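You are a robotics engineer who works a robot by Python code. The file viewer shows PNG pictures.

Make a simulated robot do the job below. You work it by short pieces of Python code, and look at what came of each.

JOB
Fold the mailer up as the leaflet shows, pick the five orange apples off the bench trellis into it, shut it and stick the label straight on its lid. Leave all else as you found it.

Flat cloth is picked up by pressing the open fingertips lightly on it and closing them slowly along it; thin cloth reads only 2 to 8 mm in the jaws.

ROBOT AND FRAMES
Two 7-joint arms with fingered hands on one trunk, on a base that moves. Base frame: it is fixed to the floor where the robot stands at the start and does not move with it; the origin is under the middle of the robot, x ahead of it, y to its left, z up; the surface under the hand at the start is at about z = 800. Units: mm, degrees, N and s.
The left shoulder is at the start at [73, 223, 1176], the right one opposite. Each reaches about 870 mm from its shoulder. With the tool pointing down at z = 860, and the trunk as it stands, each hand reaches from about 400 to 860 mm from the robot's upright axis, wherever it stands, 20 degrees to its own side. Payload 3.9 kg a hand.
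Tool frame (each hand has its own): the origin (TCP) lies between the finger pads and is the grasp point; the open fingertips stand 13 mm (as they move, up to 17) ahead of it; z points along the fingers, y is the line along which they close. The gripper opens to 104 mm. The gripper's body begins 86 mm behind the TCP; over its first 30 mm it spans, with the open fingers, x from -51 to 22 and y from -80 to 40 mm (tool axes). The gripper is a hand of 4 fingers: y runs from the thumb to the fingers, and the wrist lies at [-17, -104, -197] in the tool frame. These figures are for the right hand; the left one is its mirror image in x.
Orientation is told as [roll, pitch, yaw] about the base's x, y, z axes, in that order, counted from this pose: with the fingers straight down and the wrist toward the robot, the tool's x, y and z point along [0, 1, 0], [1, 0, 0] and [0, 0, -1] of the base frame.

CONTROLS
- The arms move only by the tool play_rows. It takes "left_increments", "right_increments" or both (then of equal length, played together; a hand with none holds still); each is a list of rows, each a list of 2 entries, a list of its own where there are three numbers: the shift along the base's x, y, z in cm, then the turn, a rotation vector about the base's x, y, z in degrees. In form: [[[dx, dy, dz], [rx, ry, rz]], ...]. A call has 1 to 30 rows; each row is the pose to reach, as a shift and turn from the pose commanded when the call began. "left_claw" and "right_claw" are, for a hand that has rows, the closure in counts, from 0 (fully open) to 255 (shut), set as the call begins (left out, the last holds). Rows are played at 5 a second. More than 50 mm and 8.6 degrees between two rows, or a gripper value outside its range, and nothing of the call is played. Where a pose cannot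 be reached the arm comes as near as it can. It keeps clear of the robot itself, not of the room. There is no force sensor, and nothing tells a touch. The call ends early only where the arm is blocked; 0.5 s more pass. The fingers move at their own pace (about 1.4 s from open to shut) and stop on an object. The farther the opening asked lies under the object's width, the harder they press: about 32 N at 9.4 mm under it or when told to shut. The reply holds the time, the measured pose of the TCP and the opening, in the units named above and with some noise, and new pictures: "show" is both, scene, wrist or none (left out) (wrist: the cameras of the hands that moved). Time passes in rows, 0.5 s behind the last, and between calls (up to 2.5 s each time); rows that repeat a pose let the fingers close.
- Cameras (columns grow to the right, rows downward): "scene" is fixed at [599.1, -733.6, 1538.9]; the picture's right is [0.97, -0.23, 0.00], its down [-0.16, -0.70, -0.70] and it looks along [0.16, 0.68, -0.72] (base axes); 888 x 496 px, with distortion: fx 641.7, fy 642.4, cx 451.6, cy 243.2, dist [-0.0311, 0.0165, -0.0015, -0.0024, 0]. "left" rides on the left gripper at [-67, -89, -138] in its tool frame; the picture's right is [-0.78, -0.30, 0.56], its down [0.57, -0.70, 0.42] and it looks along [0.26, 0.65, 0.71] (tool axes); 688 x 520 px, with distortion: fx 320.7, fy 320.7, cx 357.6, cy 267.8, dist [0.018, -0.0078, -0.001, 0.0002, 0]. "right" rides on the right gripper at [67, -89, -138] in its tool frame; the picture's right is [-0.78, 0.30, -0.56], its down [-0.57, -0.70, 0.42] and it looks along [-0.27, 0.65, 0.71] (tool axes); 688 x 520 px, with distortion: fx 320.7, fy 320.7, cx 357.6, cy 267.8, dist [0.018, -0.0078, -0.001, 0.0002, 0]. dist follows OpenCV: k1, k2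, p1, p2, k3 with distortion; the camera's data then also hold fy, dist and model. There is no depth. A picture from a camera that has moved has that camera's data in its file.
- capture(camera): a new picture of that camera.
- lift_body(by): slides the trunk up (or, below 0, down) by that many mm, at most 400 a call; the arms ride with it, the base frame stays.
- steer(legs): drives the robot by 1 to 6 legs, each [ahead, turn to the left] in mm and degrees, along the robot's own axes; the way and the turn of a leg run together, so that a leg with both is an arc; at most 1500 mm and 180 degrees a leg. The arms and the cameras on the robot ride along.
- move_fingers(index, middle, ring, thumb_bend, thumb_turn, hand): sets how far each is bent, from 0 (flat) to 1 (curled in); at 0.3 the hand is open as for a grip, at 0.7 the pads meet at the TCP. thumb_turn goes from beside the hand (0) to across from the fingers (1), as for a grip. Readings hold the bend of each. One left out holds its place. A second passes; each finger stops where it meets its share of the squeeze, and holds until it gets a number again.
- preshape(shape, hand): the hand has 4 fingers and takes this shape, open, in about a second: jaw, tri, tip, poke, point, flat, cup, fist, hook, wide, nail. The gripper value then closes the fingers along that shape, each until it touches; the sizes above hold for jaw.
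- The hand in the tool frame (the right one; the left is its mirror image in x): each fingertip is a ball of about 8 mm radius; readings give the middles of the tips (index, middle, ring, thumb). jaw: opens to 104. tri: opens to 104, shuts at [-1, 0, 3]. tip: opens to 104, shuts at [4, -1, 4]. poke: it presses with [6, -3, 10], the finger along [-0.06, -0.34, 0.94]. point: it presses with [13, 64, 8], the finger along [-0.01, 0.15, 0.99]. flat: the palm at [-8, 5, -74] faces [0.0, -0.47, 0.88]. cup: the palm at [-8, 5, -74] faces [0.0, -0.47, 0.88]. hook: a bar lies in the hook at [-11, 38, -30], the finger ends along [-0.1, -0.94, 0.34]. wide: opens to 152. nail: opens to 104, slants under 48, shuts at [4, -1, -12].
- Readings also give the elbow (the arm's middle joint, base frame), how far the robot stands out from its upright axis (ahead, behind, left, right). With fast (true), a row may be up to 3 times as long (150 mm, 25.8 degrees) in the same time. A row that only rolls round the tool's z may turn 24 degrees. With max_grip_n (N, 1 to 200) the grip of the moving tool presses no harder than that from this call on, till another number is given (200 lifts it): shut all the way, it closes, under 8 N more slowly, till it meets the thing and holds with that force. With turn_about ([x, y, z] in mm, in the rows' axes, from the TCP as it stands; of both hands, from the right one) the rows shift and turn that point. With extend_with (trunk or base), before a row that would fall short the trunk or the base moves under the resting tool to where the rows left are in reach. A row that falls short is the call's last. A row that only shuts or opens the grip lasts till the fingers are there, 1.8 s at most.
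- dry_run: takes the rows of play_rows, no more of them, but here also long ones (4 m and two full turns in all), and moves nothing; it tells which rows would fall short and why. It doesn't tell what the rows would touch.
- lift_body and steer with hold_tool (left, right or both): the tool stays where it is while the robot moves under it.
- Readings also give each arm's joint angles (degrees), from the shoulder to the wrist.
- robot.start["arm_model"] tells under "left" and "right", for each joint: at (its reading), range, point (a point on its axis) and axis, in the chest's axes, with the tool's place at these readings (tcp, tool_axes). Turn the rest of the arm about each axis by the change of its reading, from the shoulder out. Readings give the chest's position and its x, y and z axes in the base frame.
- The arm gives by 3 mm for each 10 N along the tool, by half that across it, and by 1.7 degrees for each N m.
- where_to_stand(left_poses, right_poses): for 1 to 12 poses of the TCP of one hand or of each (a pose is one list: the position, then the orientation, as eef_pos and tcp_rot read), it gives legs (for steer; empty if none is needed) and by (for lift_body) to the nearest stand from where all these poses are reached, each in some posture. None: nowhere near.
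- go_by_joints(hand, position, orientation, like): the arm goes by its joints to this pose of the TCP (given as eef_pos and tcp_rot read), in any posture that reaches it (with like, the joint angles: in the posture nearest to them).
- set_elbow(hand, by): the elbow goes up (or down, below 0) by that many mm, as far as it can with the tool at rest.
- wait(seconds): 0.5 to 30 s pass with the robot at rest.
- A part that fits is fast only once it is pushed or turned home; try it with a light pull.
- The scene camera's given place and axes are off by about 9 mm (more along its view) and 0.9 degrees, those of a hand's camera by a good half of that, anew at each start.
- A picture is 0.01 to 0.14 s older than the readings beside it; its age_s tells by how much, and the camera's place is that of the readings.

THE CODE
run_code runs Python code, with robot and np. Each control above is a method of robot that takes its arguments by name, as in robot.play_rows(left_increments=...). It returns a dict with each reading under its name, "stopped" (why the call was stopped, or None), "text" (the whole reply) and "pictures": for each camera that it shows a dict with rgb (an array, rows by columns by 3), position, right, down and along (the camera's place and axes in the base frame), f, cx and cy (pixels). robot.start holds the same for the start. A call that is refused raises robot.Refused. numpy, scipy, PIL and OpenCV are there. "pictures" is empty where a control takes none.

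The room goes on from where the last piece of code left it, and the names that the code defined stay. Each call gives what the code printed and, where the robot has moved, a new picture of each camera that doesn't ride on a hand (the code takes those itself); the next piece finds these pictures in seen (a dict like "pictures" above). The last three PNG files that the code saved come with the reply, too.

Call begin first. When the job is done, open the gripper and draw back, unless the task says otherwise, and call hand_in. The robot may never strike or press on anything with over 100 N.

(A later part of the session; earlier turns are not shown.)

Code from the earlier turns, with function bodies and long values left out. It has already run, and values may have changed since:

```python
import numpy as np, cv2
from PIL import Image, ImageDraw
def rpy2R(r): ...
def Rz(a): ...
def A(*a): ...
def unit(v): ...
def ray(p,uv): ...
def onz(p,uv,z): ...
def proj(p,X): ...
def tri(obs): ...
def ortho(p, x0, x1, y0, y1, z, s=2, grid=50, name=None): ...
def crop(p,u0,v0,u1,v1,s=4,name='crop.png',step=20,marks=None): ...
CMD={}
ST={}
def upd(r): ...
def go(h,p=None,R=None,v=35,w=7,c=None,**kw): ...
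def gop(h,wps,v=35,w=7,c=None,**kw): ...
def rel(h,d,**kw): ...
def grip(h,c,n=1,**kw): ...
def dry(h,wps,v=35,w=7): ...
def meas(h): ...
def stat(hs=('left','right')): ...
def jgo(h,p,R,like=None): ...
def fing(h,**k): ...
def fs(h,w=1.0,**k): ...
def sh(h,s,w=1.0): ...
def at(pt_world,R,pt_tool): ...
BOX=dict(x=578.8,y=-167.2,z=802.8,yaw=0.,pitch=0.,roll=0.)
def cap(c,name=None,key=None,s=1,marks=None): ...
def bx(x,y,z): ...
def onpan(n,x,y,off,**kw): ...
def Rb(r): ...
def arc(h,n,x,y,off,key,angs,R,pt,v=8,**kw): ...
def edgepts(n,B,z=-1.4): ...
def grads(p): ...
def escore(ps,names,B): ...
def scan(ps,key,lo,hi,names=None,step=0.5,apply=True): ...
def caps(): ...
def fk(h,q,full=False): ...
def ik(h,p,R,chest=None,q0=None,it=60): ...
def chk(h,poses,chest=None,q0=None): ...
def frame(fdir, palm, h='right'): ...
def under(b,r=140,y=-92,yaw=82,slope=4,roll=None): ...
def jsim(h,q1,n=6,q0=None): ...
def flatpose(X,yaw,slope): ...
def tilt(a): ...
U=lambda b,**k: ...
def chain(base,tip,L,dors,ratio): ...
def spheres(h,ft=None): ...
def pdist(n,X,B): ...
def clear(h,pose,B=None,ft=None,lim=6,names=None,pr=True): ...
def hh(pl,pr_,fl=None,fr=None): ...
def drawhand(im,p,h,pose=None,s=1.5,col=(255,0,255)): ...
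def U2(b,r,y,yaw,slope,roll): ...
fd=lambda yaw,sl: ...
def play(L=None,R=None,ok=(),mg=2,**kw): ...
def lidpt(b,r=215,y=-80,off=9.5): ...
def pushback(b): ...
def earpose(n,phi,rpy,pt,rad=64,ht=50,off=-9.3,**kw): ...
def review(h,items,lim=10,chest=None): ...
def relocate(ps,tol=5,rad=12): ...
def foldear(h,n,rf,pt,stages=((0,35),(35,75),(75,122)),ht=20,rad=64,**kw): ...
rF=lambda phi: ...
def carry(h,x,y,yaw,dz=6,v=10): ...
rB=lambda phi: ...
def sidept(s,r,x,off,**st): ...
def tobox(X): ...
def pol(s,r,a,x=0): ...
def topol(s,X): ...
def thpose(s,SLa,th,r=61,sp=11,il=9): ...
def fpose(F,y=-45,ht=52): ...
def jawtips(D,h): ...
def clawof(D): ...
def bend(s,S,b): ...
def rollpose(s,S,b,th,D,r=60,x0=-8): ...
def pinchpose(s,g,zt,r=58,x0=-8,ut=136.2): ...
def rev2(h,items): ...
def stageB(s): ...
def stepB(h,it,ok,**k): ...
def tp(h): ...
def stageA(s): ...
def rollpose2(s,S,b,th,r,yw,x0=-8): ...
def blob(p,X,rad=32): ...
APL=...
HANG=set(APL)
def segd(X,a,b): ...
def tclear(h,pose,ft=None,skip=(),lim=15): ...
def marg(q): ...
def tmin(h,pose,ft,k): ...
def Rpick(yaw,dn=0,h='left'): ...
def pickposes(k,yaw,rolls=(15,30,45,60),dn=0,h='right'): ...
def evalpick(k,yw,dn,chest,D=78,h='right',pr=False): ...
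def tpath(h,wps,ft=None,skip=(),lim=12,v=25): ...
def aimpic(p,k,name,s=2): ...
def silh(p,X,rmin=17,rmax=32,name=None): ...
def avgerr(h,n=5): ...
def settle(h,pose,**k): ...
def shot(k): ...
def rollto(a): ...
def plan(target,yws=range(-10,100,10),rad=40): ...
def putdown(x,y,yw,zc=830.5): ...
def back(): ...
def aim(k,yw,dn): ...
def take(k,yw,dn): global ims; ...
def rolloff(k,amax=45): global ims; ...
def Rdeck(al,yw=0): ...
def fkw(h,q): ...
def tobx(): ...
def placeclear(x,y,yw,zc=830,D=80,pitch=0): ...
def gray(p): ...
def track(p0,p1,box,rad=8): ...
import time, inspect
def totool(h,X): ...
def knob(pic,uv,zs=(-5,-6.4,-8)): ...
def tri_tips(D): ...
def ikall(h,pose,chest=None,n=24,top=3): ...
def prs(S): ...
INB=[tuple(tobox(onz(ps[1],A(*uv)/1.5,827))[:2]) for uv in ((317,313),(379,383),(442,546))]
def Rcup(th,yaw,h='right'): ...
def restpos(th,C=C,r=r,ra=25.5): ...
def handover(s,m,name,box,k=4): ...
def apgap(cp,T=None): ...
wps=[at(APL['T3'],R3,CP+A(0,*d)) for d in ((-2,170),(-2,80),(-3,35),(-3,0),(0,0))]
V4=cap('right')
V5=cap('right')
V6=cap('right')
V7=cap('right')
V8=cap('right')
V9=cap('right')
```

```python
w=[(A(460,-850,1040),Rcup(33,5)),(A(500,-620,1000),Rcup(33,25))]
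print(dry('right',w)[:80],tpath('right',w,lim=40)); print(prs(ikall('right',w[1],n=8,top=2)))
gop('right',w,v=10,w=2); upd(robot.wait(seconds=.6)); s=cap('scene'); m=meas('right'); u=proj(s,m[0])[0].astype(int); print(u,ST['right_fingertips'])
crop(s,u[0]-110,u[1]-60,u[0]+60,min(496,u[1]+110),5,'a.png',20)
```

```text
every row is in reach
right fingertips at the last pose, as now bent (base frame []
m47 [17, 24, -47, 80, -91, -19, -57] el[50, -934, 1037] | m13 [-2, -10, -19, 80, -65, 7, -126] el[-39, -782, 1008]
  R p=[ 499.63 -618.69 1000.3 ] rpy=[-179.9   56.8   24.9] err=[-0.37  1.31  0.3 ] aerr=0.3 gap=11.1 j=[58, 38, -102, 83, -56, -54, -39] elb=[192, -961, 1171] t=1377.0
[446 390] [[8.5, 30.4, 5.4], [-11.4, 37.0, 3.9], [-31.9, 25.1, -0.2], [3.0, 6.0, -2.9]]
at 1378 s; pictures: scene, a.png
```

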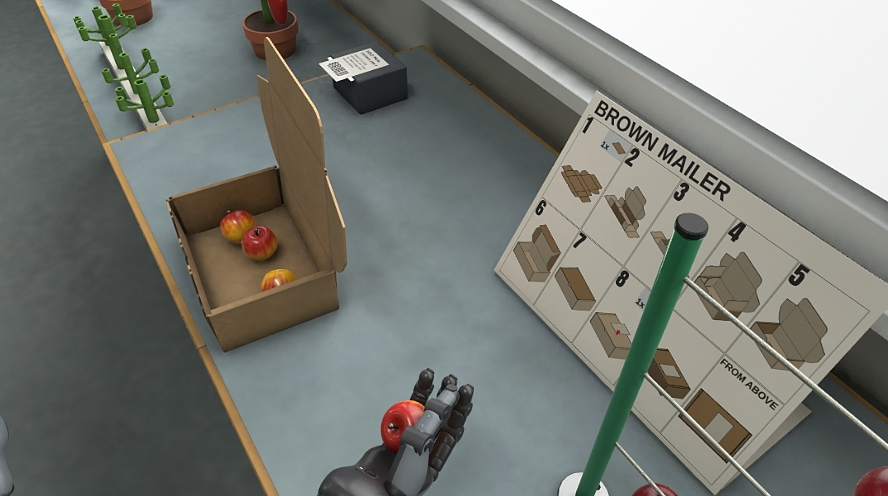

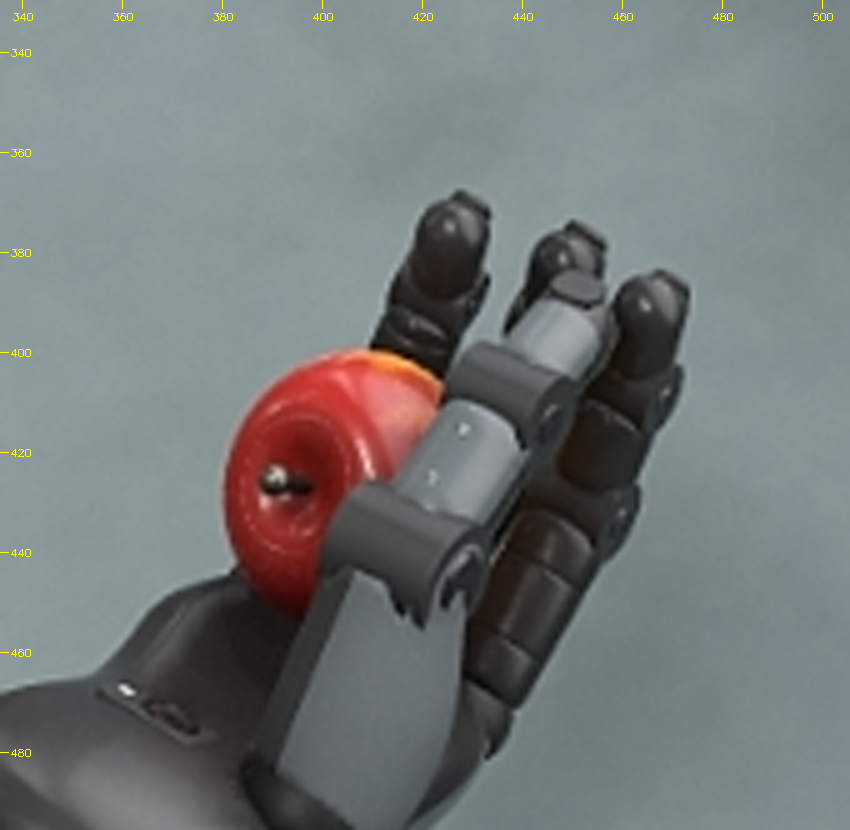

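```python
w=(A(510,-570,915),Rcup(35,25)); print(dry('right',[w])[:60],tpath('right',[w],lim=30))
go('right',*w,v=8,w=2)
fs('right',1.5,middle=.30)
def look(name='a.png',k=5,h='right'):
    s=cap('scene'); m=meas(h); u=proj(s,m[0])[0].astype(int); crop(s,u[0]-100,u[1]-60,u[0]+70,min(496,u[1]+110),k,name,20); return s
s=look(); pr=cap('right'); crop(pr,300,200,560,420,4,'b.png',20)
```

```text
every row is in reach
right fingertips at the last pose, as  []
  R p=[ 509.68 -569.14  916.6 ] rpy=[-179.8   55.1   25.2] err=[-0.32  0.86  1.6 ] aerr=0.2 gap=12.8 j=[52, 18, -104, 54, -63, -53, -27] elb=[178, -871, 1117] t=1380.6
{'middle': 0.3} [0.52, 0.3, 0.57, 0.79, 1.0] [[8.5, 30.4, 5.4], [-11.2, 59.9, 3.2], [-31.0, 25.4, -0.2], [3.6, 5.6, -3.5]]
at 1383 s; pictures: scene, a.png, b.png
```

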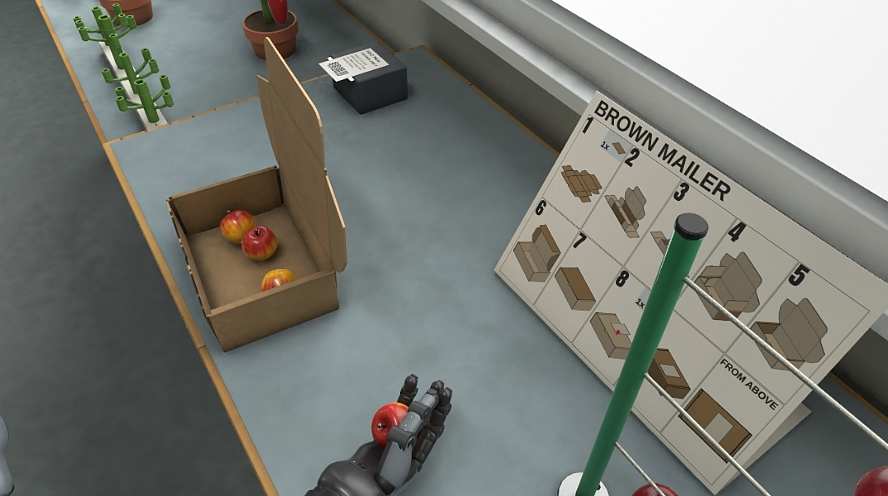

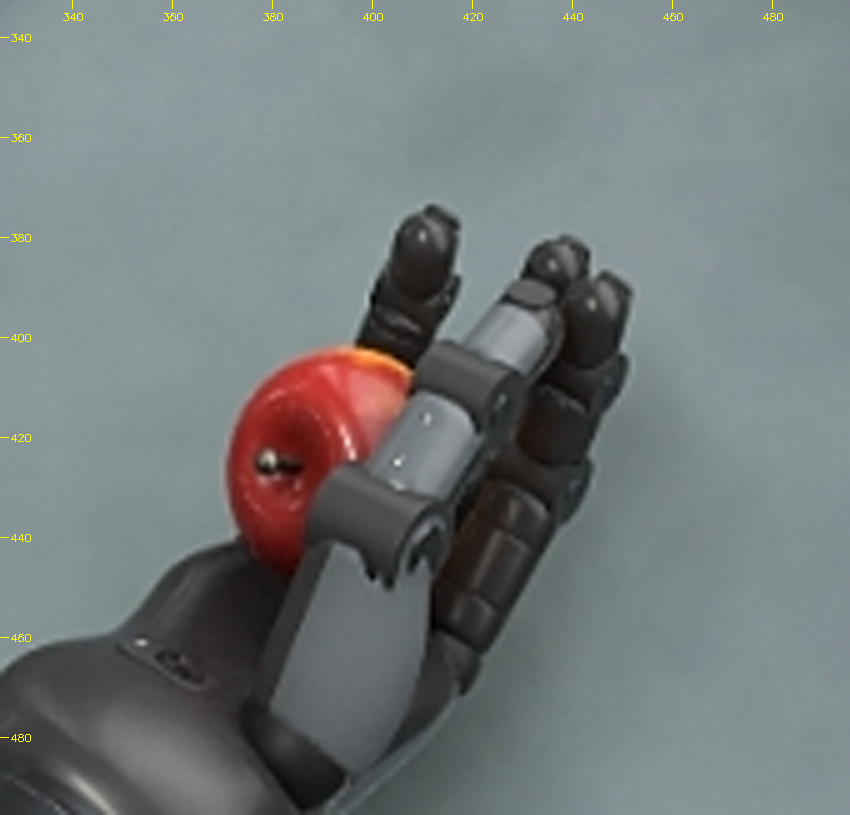

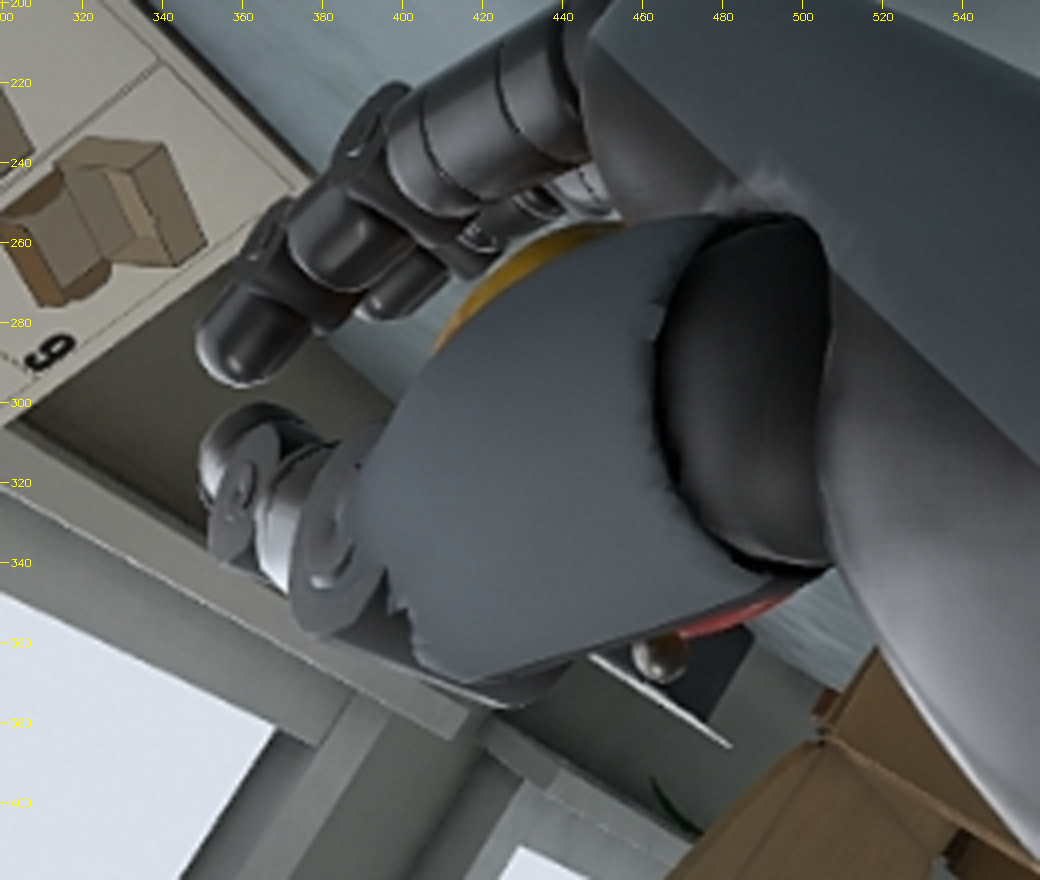

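```python
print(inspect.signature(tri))
def tri2(pairs):
    M=np.zeros((3,3)); b=np.zeros(3)
    for p_,uv in pairs:
        d=unit(ray(p_,uv)); Q=np.eye(3)-np.outer(d,d); M+=Q; b+=Q@p_['position']
    X=np.linalg.solve(M,b); return X,[round(float(np.linalg.norm(np.cross(X-p_['position'],unit(ray(p_,uv))))),1) for p_,uv in pairs]
X,e=tri2([(s,(379,425)),(pr,(464,363))]); print('knob',X,e,totool('right',X))
X,e=tri2([(s,(396,427.5)),(pr,(460,304))]); print('centre',X,e,totool('right',X)); AH=X
for yw in (-65,-45,-25):
    tg=(AH+A(-20,40,150),rpy2R([0,0,yw])); print(yw,prs(ikall('left',tg,n=12,top=2)),'||',prs(ikall('left',(AH,tg[1]),n=12,top=2)))
stat()
```

```text
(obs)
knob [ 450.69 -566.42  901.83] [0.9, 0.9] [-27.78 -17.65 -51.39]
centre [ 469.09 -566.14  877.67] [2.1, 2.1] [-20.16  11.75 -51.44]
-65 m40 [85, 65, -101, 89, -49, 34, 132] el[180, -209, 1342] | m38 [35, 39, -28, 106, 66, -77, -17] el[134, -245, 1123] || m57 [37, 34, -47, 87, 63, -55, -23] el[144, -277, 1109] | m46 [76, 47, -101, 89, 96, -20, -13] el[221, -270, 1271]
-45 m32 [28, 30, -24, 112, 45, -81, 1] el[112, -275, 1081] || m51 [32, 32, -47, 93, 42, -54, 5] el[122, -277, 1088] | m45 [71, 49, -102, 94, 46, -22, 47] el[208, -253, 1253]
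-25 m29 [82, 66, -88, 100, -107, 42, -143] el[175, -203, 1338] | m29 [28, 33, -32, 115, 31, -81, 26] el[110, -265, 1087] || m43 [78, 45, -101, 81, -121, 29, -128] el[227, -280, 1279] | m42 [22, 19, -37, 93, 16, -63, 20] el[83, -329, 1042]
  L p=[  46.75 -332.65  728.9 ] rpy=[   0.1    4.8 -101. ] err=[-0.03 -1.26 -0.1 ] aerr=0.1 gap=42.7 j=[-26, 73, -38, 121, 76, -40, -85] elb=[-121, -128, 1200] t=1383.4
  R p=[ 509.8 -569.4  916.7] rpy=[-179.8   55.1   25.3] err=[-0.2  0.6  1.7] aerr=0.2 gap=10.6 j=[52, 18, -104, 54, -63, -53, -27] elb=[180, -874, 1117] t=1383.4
at 1383 s; pictures: none, as the robot has not moved
```

```python
t1=(A(190,-330,930),rpy2R([0,0,-75])); t2=(AH+A(-40,50,170),rpy2R([0,0,-60]))
q1,e,a,el,wr=ik('left',*t1); print(np.round(q1),e,marg(q1)); jsim('left',q1,5)
q2,e,a,el,wr=ik('left',*t2,q0=A(30,39,-28,106,66,-77,-17)); print(np.round(q2),e,marg(q2)); jsim('left',q2,6,q0=q1)
```

```text
[-39.  75.  10. 137.  94. -54. -56.] 6.095777561519985e-13 7.364940291839673
  t=0.0 tcp=[  45. -331.  729.] mid=[  51. -361.  723.] thumb=[  51. -301.  729.] wrist=[  78. -248.  934.] elb=[-122. -127. 1197.] cam=[  -6. -243.  874.]
  t=0.2 tcp=[  95. -330.  772.] mid=[ 105. -359.  767.] thumb=[  96. -300.  771.] wrist=[ 115. -240.  975.] elb=[-126. -125. 1206.] cam=[  31. -248.  915.]
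  t=0.5 tcp=[ 137. -329.  821.] mid=[ 150. -356.  817.] thumb=[ 134. -299.  820.] wrist=[ 144. -232. 1022.] elb=[-130. -123. 1216.] cam=[  62. -252.  963.]
  t=0.8 tcp=[ 169. -329.  875.] mid=[ 185. -354.  871.] thumb=[ 163. -299.  873.] wrist=[ 166. -226. 1074.] elb=[-135. -121. 1226.] cam=[  86. -256. 1014.]
  t=1.0 tcp=[ 190. -330.  930.] mid=[ 208. -355.  926.] thumb=[ 182. -301.  927.] wrist=[ 179. -225. 1127.] elb=[-139. -120. 1237.] cam=[ 102. -261. 1068.]
[ 36.  51. -33. 115.  70. -70.  -6.] 1.4836567898030567e-13 29.28978768721346
  t=0.0 tcp=[ 190. -330.  930.] mid=[ 208. -355.  926.] thumb=[ 182. -301.  927.] wrist=[ 179. -225. 1127.] elb=[-139. -120. 1237.] cam=[ 102. -261. 1068.]
  t=0.2 tcp=[ 243. -345.  937.] mid=[ 263. -368.  934.] thumb=[ 232. -317.  933.] wrist=[ 223. -236. 1131.] elb=[-105. -124. 1196.] cam=[ 149. -282. 1074.]
  t=0.4 tcp=[ 296. -374.  951.] mid=[ 318. -396.  948.] thumb=[ 283. -347.  947.] wrist=[ 270. -262. 1142.] elb=[ -58. -134. 1164.] cam=[ 200. -313. 1087.]
  t=0.6 tcp=[ 346. -414.  974.] mid=[ 369. -435.  971.] thumb=[ 333. -388.  970.] wrist=[ 318. -301. 1164.] elb=[   0. -149. 1146.] cam=[ 249. -356. 1110.]
  t=0.8 tcp=[ 392. -463. 1006.] mid=[ 415. -483. 1003.] thumb=[ 377. -437. 1002.] wrist=[ 361. -354. 1199.] elb=[  63. -172. 1144.] cam=[ 293. -410. 1144.]
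  t=1.0 tcp=[ 429. -516. 1048.] mid=[ 453. -535. 1044.] thumb=[ 414. -490. 1045.] wrist=[ 391. -417. 1244.] elb=[ 125. -202. 1161.] cam=[ 327. -473. 1186.]
at 1383 s; pictures: none, as the robot has not moved
```

```python
jgo('left',*t1,like=list(q1)); jgo('left',*t2,like=list(q2))
sh('left','tri',1.0); grip('left',92,n=3,quiet=True); print(ST['left_fingertips'])
ps=caps(); crop(ps[0],150,100,560,450,2.5,'a.png',20,marks=np.array([AH])); print(hh(CMD['left'],CMD['right']))
```

```text
L p=[ 189.62 -329.85  930.3 ] rpy=[  0.2   0.  -74.9] err=[-0.38  0.15  0.3 ] aerr=0.2 gap=42.7 j=[-39, 74, 10, 137, 94, -54, -56] elb=[-144, -120, 1237] t=1385.3
  L p=[ 428.76 -515.75 1047.7 ] rpy=[  0.    0.3 -60. ] err=[-0.33  0.39  0.03] aerr=0.3 gap=42.7 j=[36, 51, -33, 115, 70, -70, -6] elb=[125, -202, 1160] t=1388.1
tri [0.32, 0.3, 0.95, 0.35, 0.98] [[-11.7, 55.5, 3.1], [11.4, 59.4, 3.7], [30.1, -7.0, -54.7], [0.3, -60.5, 1.2]]
[[-9.5, 40.9, 4.0], [11.3, 40.4, 3.5], [30.1, -7.0, -54.7], [-0.3, -42.3, 2.8]]
L.mid3-R.th2=126
at 1392 s; pictures: scene, a.png
```

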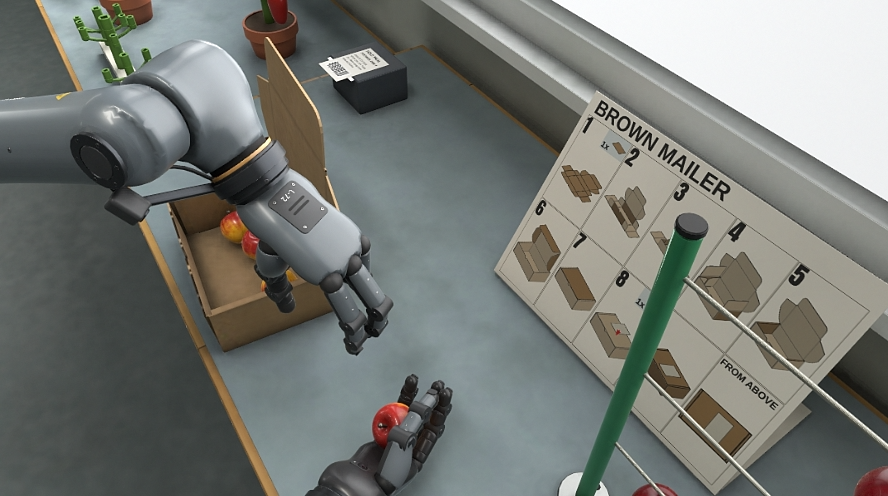

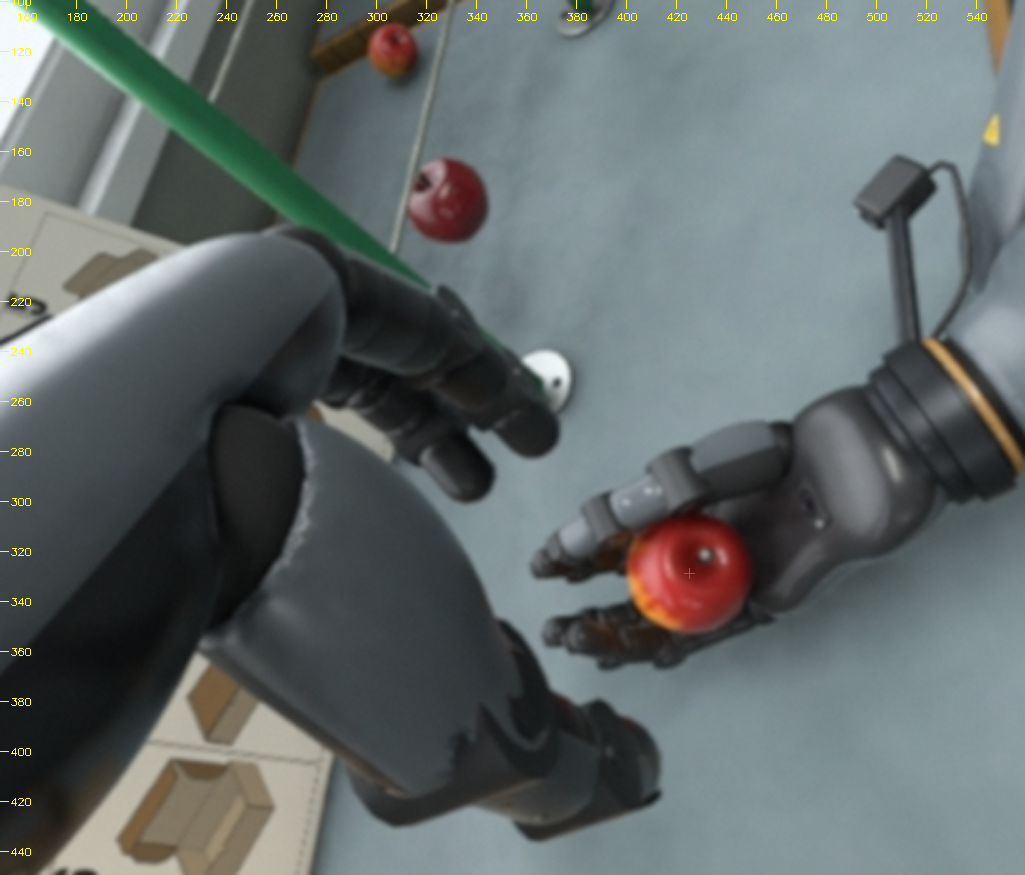

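```python
fs('right',3,thumb_bend=.35,thumb_turn=.6); fs('right',3,thumb_bend=.15,thumb_turn=.0)
ps=caps(); crop(ps[0],330,220,560,420,4,'a.png',20,marks=np.array([AH])); crop(ps[2],330,340,500,496,5,'b.png',20,marks=np.array([AH])); crop(ps[1],300,200,600,420,3,'c.png',20,marks=np.array([AH]))
```

```text
{'thumb_bend': 0.35, 'thumb_turn': 0.6} [0.52, 0.3, 0.57, 0.33, 0.77] [[8.5, 30.4, 5.4], [-11.2, 59.9, 3.2], [-32.1, 24.7, 0.1], [33.6, -48.3, 1.6]]
{'thumb_bend': 0.15, 'thumb_turn': 0.0} [0.52, 0.3, 0.57, 0.17, 0.49] [[8.5, 30.4, 5.4], [-11.2, 59.9, 3.2], [-32.1, 24.7, 0.1], [70.6, -65.0, -24.3]]
at 1401 s; pictures: scene, a.png, b.png, c.png
```

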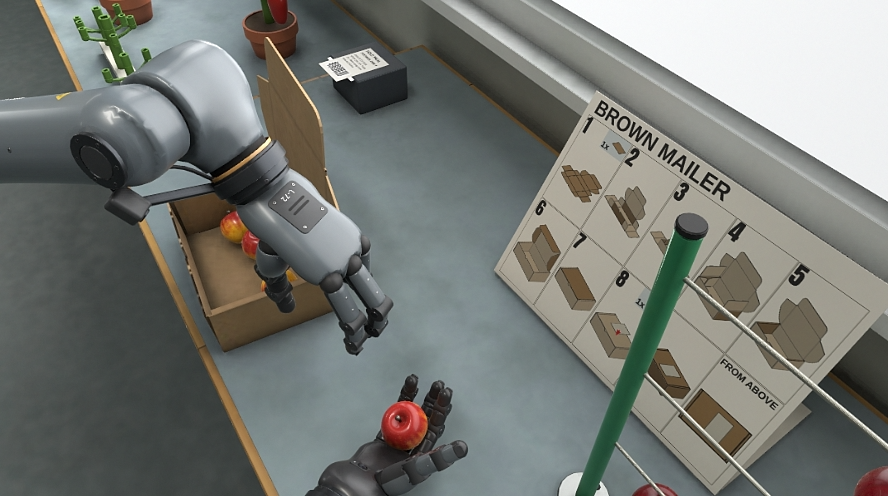

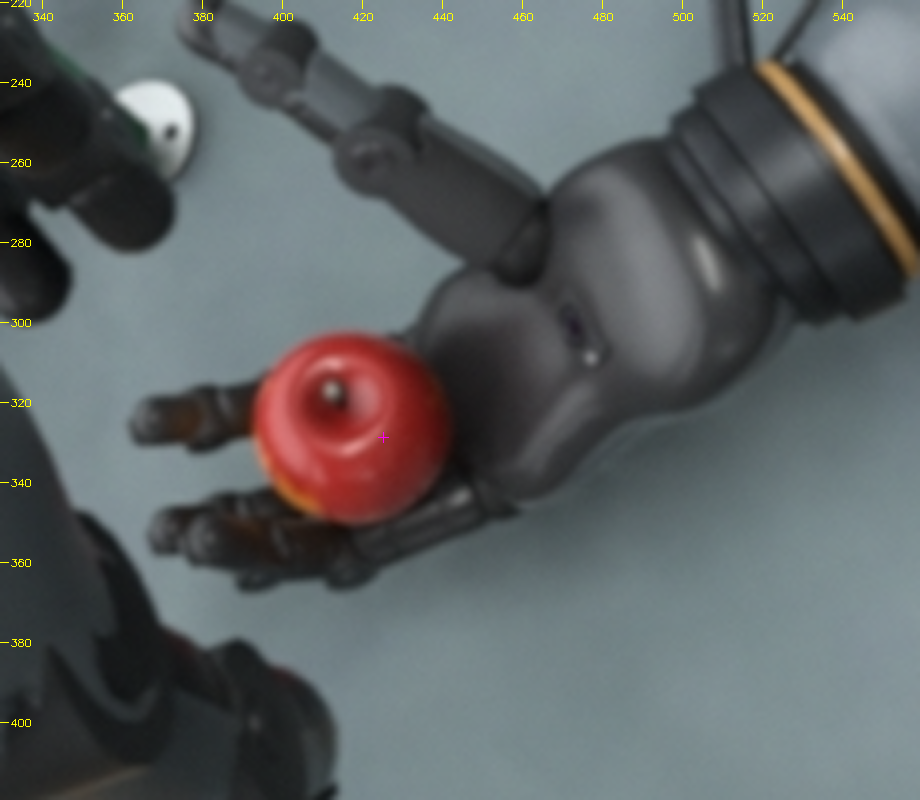

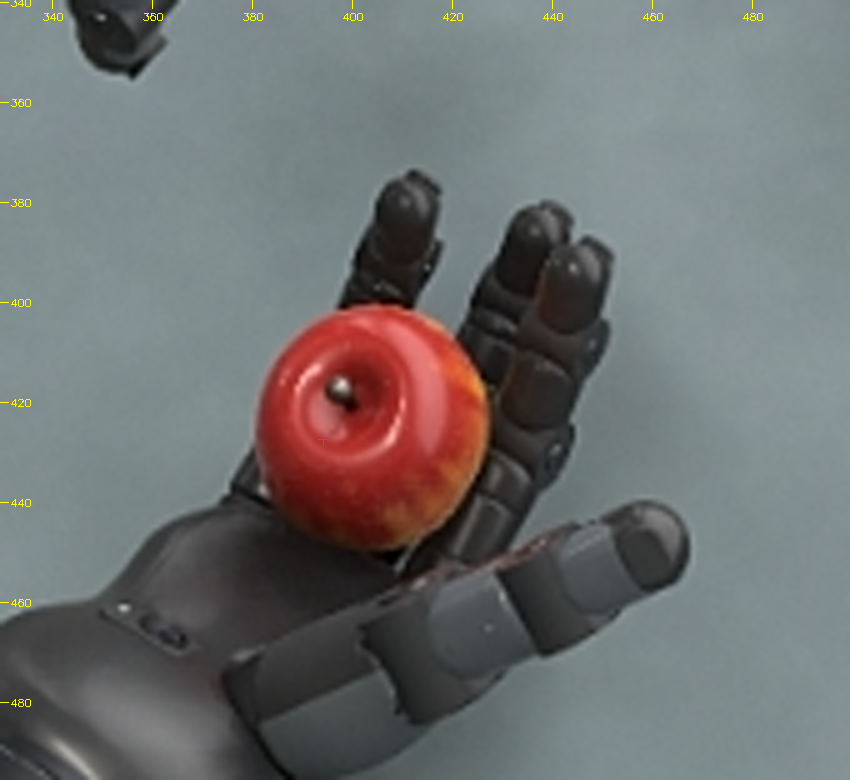

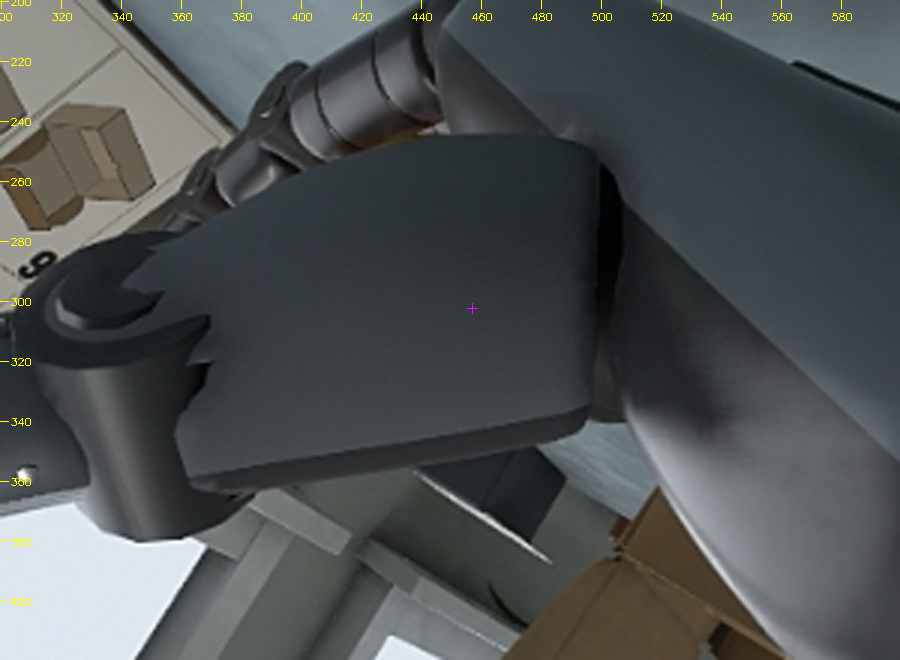

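```python
upd(robot.wait(seconds=3)); print(ST['right_bend'],ST['right_fingertips'])
AH,e=tri2([(ps[0],(417.5,326)),(ps[2],(404,424.5))]); print(AH,e,totool('right',AH))
for yw in (-75,-65,-55):
  for pit in (0,):
    RL=rpy2R([0,pit,yw]); gl=at(AH,RL,A(0,-1,2)); print(yw,hh(gl,CMD['right']),hh((gl[0]+A(0,0,40),RL),CMD['right']),clear('left',gl,lim=40,pr=False),dry('left',[(gl[0]+A(0,0,70),RL),gl])[:30])
ps=caps(); crop(ps[2],330,340,500,496,5,'b.png',20,marks=np.array([AH]))
```

```text
[0.52, 0.3, 0.57, 0.26, 0.32] [[8.5, 30.4, 5.4], [-11.2, 59.9, 3.2], [-32.1, 24.7, 0.1], [90.1, -56.8, -42.3]]
[ 479.16 -569.46  878.04] [0.8, 0.8] [-12.46  14.2  -44.45]
-75 L.mid3-R.idx1=11 L.th3-R.ring3=32  every row is in reach
left fin
-65 L.mid3-R.idx1=8 L.mid3-R.idx3=34  every row is in reach
left fin
-55 L.mid3-R.idx1=4 L.mid3-R.idx3=27  every row is in reach
left fin
at 1404 s; pictures: scene, b.png
```

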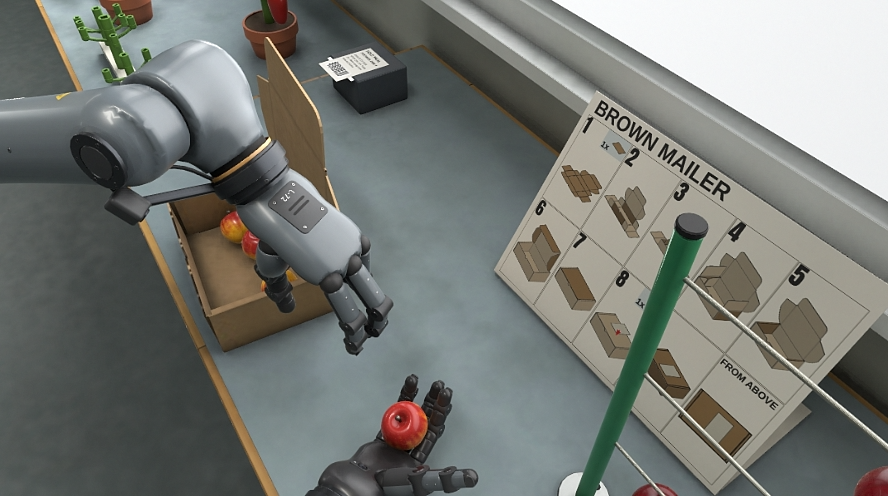

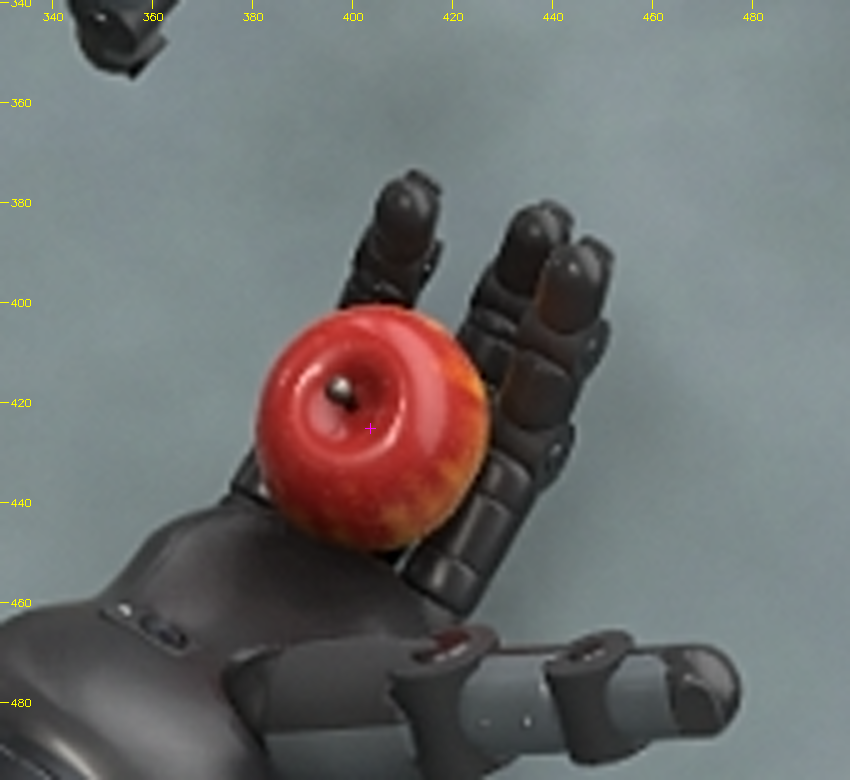

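```python
RL=rpy2R([0,0,-78]); gl=at(AH,RL,A(0,-1,3))
go('left',gl[0]+A(0,0,60),RL,v=15,quiet=True); upd(robot.wait(seconds=.5)); p0=cap('left')
go('left',*gl,v=6); upd(robot.wait(seconds=.5)); p1=cap('left'); s1=cap('scene')
Image.fromarray(np.hstack([silh(p0,AH),silh(p1,AH),silh(s1,AH)])).resize((1440,480)).save('a.png')
```

```text
L p=[ 479.02 -569.48  882.6 ] rpy=[ -0.1   0.1 -78. ] err=[-0.35  0.96  1.56] aerr=0.1 gap=68.4 j=[43, 31, -46, 78, 75, -61, -42] elb=[169, -296, 1122] t=1408.9
at 1409 s; pictures: scene, a.png
```

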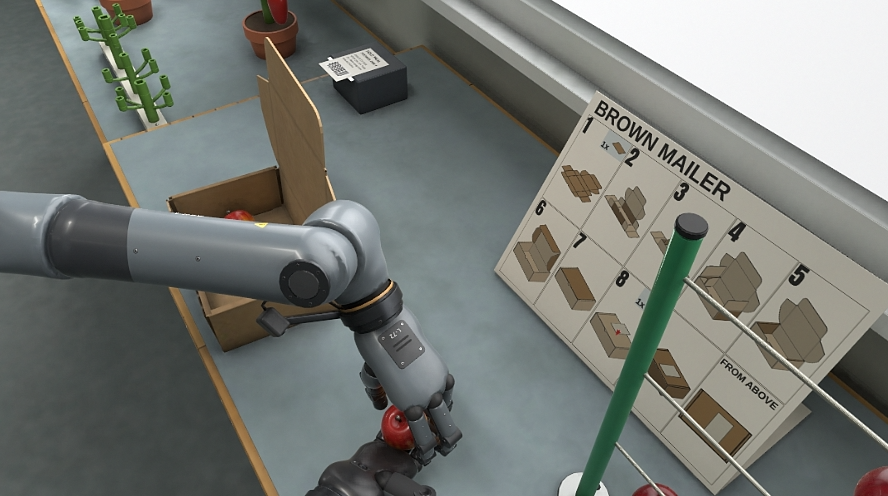

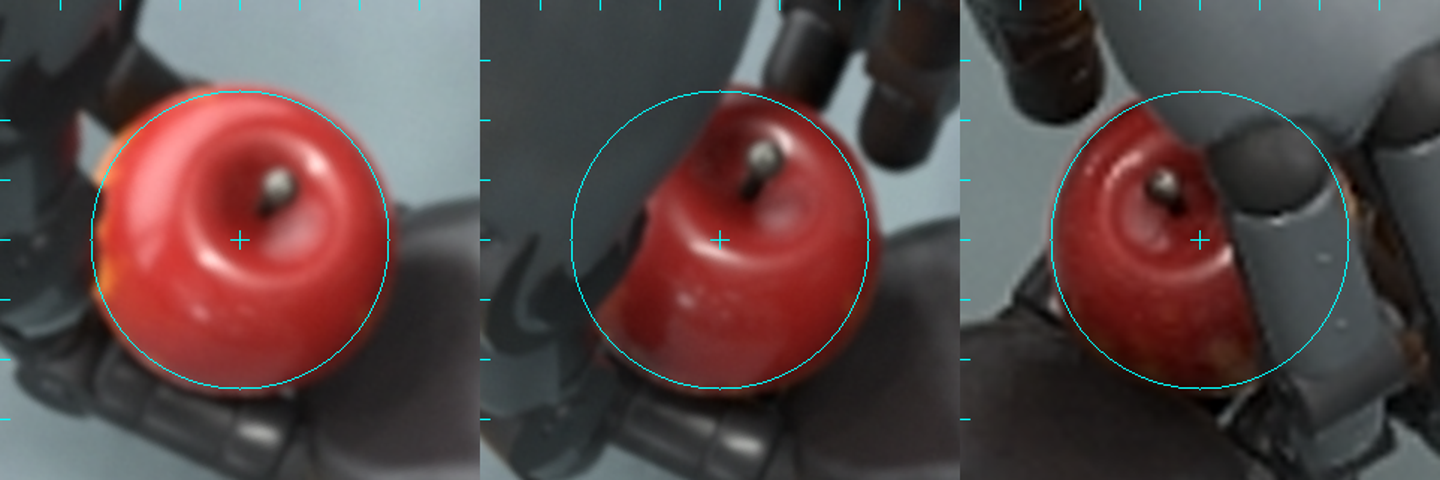

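```python
rel('left',[0,0,-3],v=3,quiet=True,ok='all')
grip('left',255,n=7,max_grip_n=7,quiet=True,ok='all'); print(ST['left_finger_gap'],ST['left_fingertips']); p1=cap('left')
if 36<ST['left_finger_gap']<54:
    rel('left',[0,0,15],v=3,quiet=True,ok='all'); p2=cap('left'); print(ST['left_finger_gap'],ST['left_fingertips'])
    Image.fromarray(np.hstack([crop(q_,290,240,450,420,4,None,None) for q_ in (p1,p2)])).save('a.png')
```

```text
42.9 [[-9.3, 27.7, 3.7], [10.9, 26.9, 3.1], [29.7, -5.7, -64.2], [0.0, -32.0, 2.7]]
42.8 [[-9.3, 27.7, 3.7], [11.0, 25.9, 2.8], [29.7, -5.7, -64.2], [0.0, -32.0, 2.7]]
at 1414 s; pictures: scene, a.png
```

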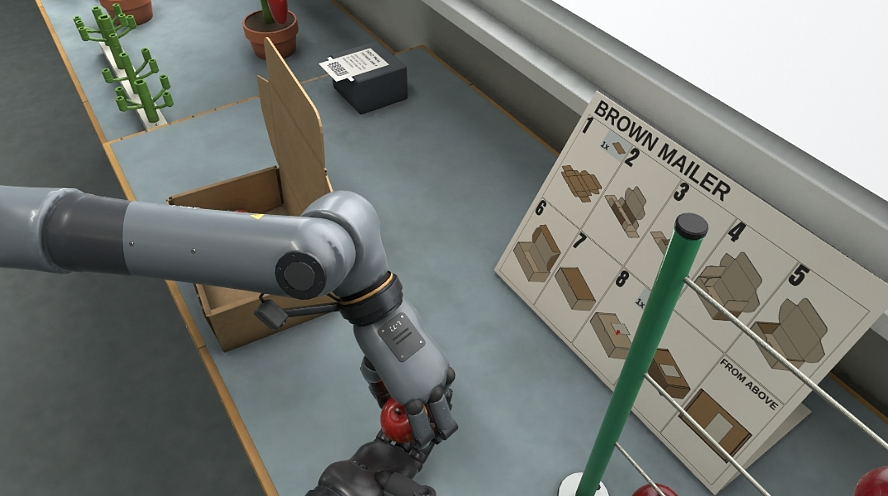

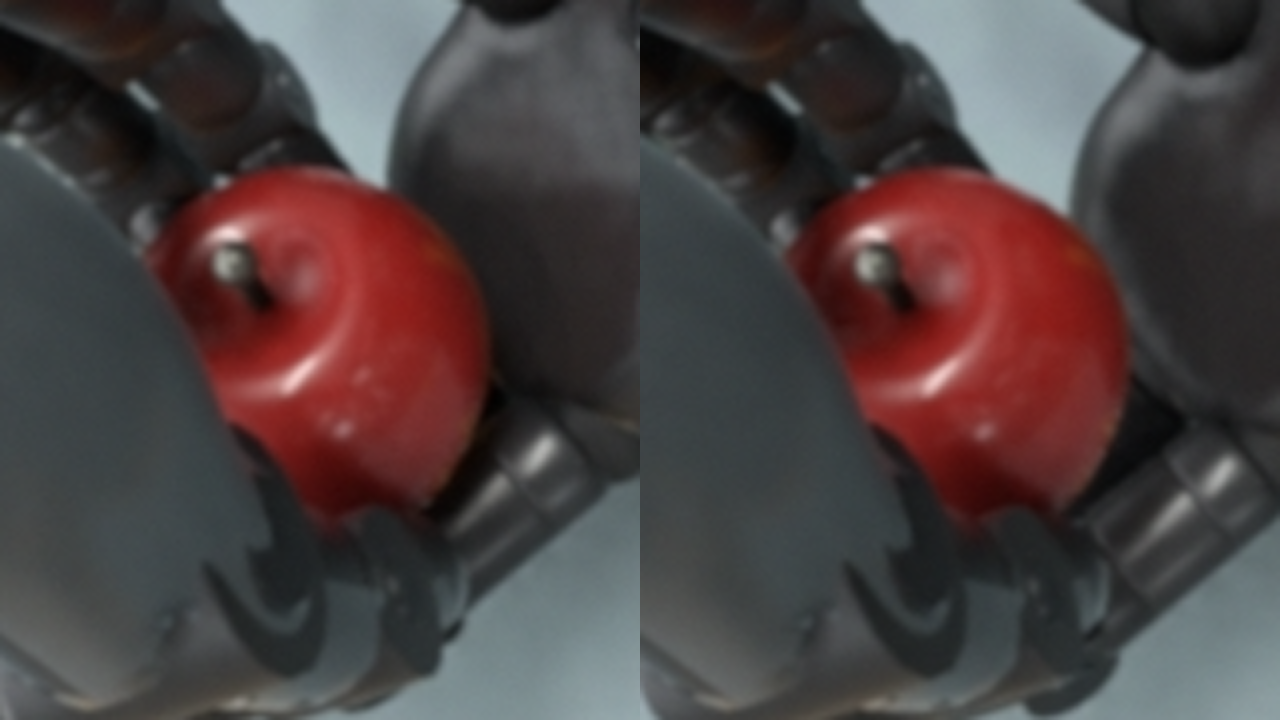

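```python
rel('left',[0,0,70],v=10,quiet=True,ok='all')
def placeclearL(x,y,yw,zc=830,D=78,pitch=0,h='left',gp=A(0,-1,1)):
    R=Rb([0,pitch,yw]); pose=at(bx(x,y,zc),R,gp); T=jawtips(D,h)
    if ST[h+'_shape']=='tri': T[2]=A(-30 if h=='right' else 30,-7,-54)
    C,r,nm=spheres(h,T); X=pose[0]+C@R.T
    Xb=(X-A(BOX['x'],BOX['y'],0))@Rz(BOX['yaw']); low=Xb[:,2]<884+r
    dw=min(np.min((79.8-Xb[:,0]-r)[Xb[:,2]<1120]),np.min((79.8+Xb[:,0]-r)[low]),np.min((118-abs(Xb[:,1])-r)[low]))
    da=min([np.min(np.linalg.norm(Xb-A(*a,828),axis=1)-r-26) for a in INB]+[99])
    dc=min([np.hypot(x-a[0],y-a[1])-53 for a in INB]+[99])
    return pose,dw,da,dc
B=[]
for x in range(-40,41,8):
    for y in range(-80,40,8):
        if min(np.hypot(x-a[0],y-a[1]) for a in INB)<54: continue
        for yw in range(-110,50,15):
            _,dw,da,dc=placeclearL(x,y,yw); B.append((min(dw,da),x,y,yw,dw,da,dc))
B.sort(reverse=True)
for b in B[:12]:
    q,e,a,el,wr=ik('left',*placeclearL(*b[1:4])[0]); print(np.round(b),round(e),round(marg(q)))
```

```text
[ 15. -40. -16. -95.  15.  17.  18.] 0 29
[ 15. -40.  -8. -95.  15.  19.  13.] 0 28
[ 15. -40.   0. -95.  15.  16.  10.] 0 27
[ 15. -40. -24. -95.  15.  16.  23.] 0 30
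[ 13. -40. -32. -95.  15.  13.  18.] 0 31
[ 12. -32.  -8. -95.  23.  12.   7.] 0 27
[ 11. -32.   0. -95.  23.  11.   2.] 0 26
[ 11. -40.   8. -95.  15.  11.   7.] 0 26
[ 10. -40. -40. -95.  10.  11.  14.] 0 31
[  10.  -32.  -40. -110.   11.   10.    7.] 0 24
[ 10. -32. -16. -95.  23.  10.  12.] 0 28
[   8.  -32.  -32. -110.   12.    8.   12.] 0 23
at 1416 s; pictures: scene
```

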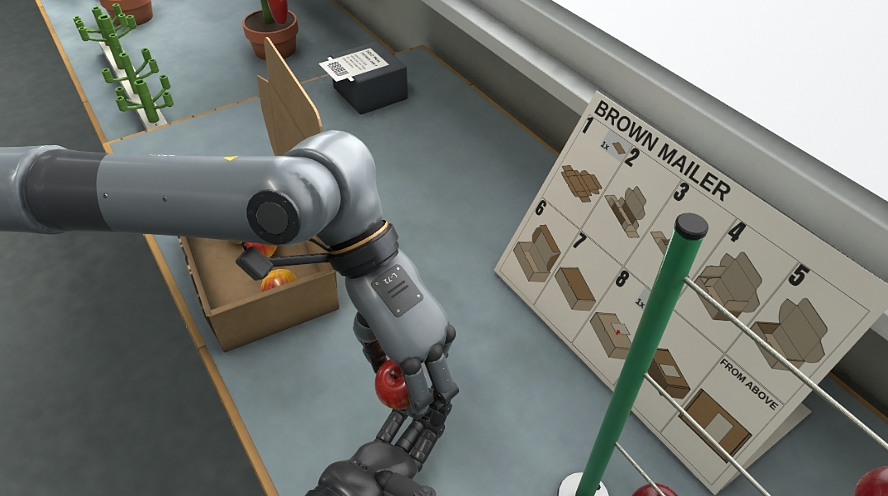

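```python
pose=placeclearL(-32,-20,-92,830.5)[0]; up=(pose[0]+A(0,0,125),pose[1])
w=[(bx(-40,-330,970),Rb([0,0,-85])),up]; print(dry('left',w+[pose])[:60])
gop('left',w,v=15,quiet=True,mg=8); p0=cap('left')
gop('left',[(pose[0]+A(0,0,50),pose[1]),(pose[0]+A(0,0,10),pose[1])],v=12,quiet=True)
go('left',*pose,v=3)
for c in (135,120,100): grip('left',c,n=2,quiet=True,ok='all'); print(ST['left_finger_gap'])
upd(robot.wait(seconds=.7))
gop('left',[(pose[0]+A(0,0,50),pose[1]),up],v=10,quiet=True,mg=0,max_grip_n=200)
upd(robot.wait(seconds=1)); ps=caps(); crop(ps[0],0,0,688,520,1.5,'a.png',50)
```

```text
every row is in reach
left fingertips at the last pose, as n
  L p=[ 410.23 -206.46  832.4 ] rpy=[ -0.1   0.1 -97.5] err=[0.06 0.16 0.9 ] aerr=0.1 gap=40.2 j=[36, 48, -29, 48, 95, -88, -108] elb=[126, -209, 1154] t=1426.9
48.8
55.5
63.6
at 1435 s; pictures: scene, a.png
```

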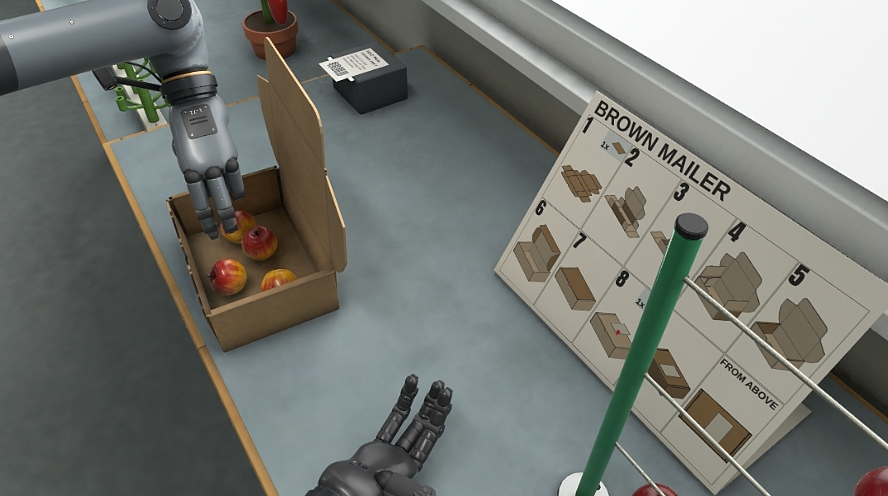

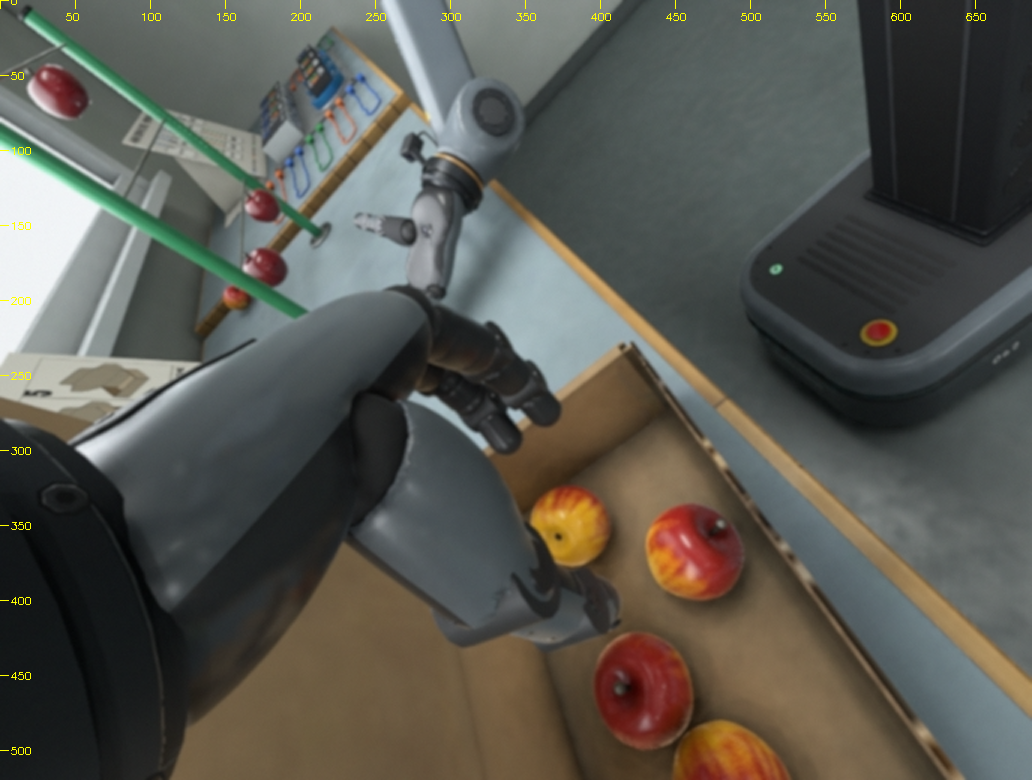

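```python
def inb(s,uvs): return [tuple(np.round(tobox(onz(s,uv,827.5))[:2],1)) for uv in uvs]
print(inb(ps[0],[A(694,551)/1.5,A(569,526)/1.5,A(643,690)/1.5])); print(inb(ps[2],[(227.5,276),(259.5,243),(237,227)]))
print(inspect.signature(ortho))
rel('left',[0,0,20],v=10,quiet=True)
sh('left','point',1.2)
```

```text
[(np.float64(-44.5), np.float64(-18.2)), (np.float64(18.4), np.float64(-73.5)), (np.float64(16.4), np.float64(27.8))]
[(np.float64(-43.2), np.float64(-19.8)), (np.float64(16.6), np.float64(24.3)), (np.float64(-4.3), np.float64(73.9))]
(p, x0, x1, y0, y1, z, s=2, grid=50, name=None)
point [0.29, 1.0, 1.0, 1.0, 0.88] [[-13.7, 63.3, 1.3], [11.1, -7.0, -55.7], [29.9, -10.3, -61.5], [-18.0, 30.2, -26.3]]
at 1439 s; pictures: scene
```

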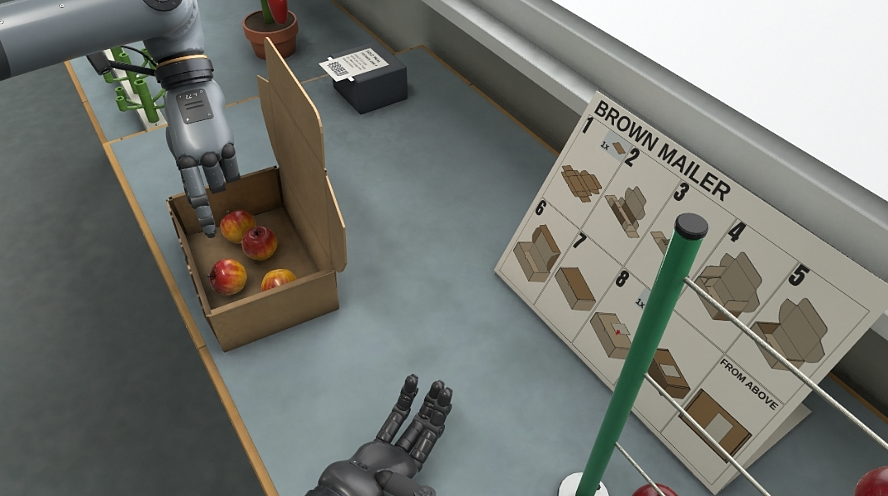

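```python
sh('left','tri',1.4); grip('left',100,n=3,quiet=True); print(ST['left_fingertips'])
INB=[(-4,74),(16.5,26),(18,-73.5)]
B=[]
for x in range(8,44,4):
    for yw in (-45,-30,-15,0,15):
        for pit in (0,-10,-20):
            pose,dw,da,dc=placeclearL(x,-24,yw,pitch=pit,D=74); B.append((min(dw,da)+x*.1,x,yw,pit,dw,da,dc))
B.sort(reverse=True)
for b in B[:10]:
    q,e,a,el,wr=ik('left',*placeclearL(b[1],-24,b[2],pitch=b[3])[0]); print(np.round(b),round(e),round(marg(q)))
print(placeclearL(-44,-19,-92,zc=828)[1:])
```

```text
tri [0.31, 0.3, 0.95, 0.3, 0.97] [[-12.7, 59.2, 3.1], [11.1, 60.4, 4.1], [30.0, -7.0, -53.7], [-0.5, -60.4, 0.2]]
[[-10.2, 39.3, 3.6], [11.5, 38.1, 4.1], [30.0, -7.0, -53.7], [0.5, -39.6, 3.3]]
[ 12.  20.  15. -20.  12.  10.  -3.] 0 44
[ 11.  16.  15. -20.  16.  10.  -3.] 0 44
[ 11.   8.   0. -20.  16.  10.  -2.] 0 53
[ 11.  12.   0. -20.  15.  10.  -3.] 0 54
[ 11.  16.   0. -20.  11.   9.  -3.] 0 54
[ 10.  12.  15. -20.  20.   9.  -3.] 0 44
[ 10.  24.  15. -20.   8.  10.  -3.] 0 44
[ 10.  12.   0. -10.   9.   9.  -3.] 0 54
[ 10.   8.   0. -10.  13.   9.  -2.] 0 53
[  9.  20.   0. -20.   7.   9.  -3.] 0 55
(np.float64(9.034106463424703), np.float64(19.084269520013912), np.float64(22.400596814614147))
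at 1443 s; pictures: scene
```

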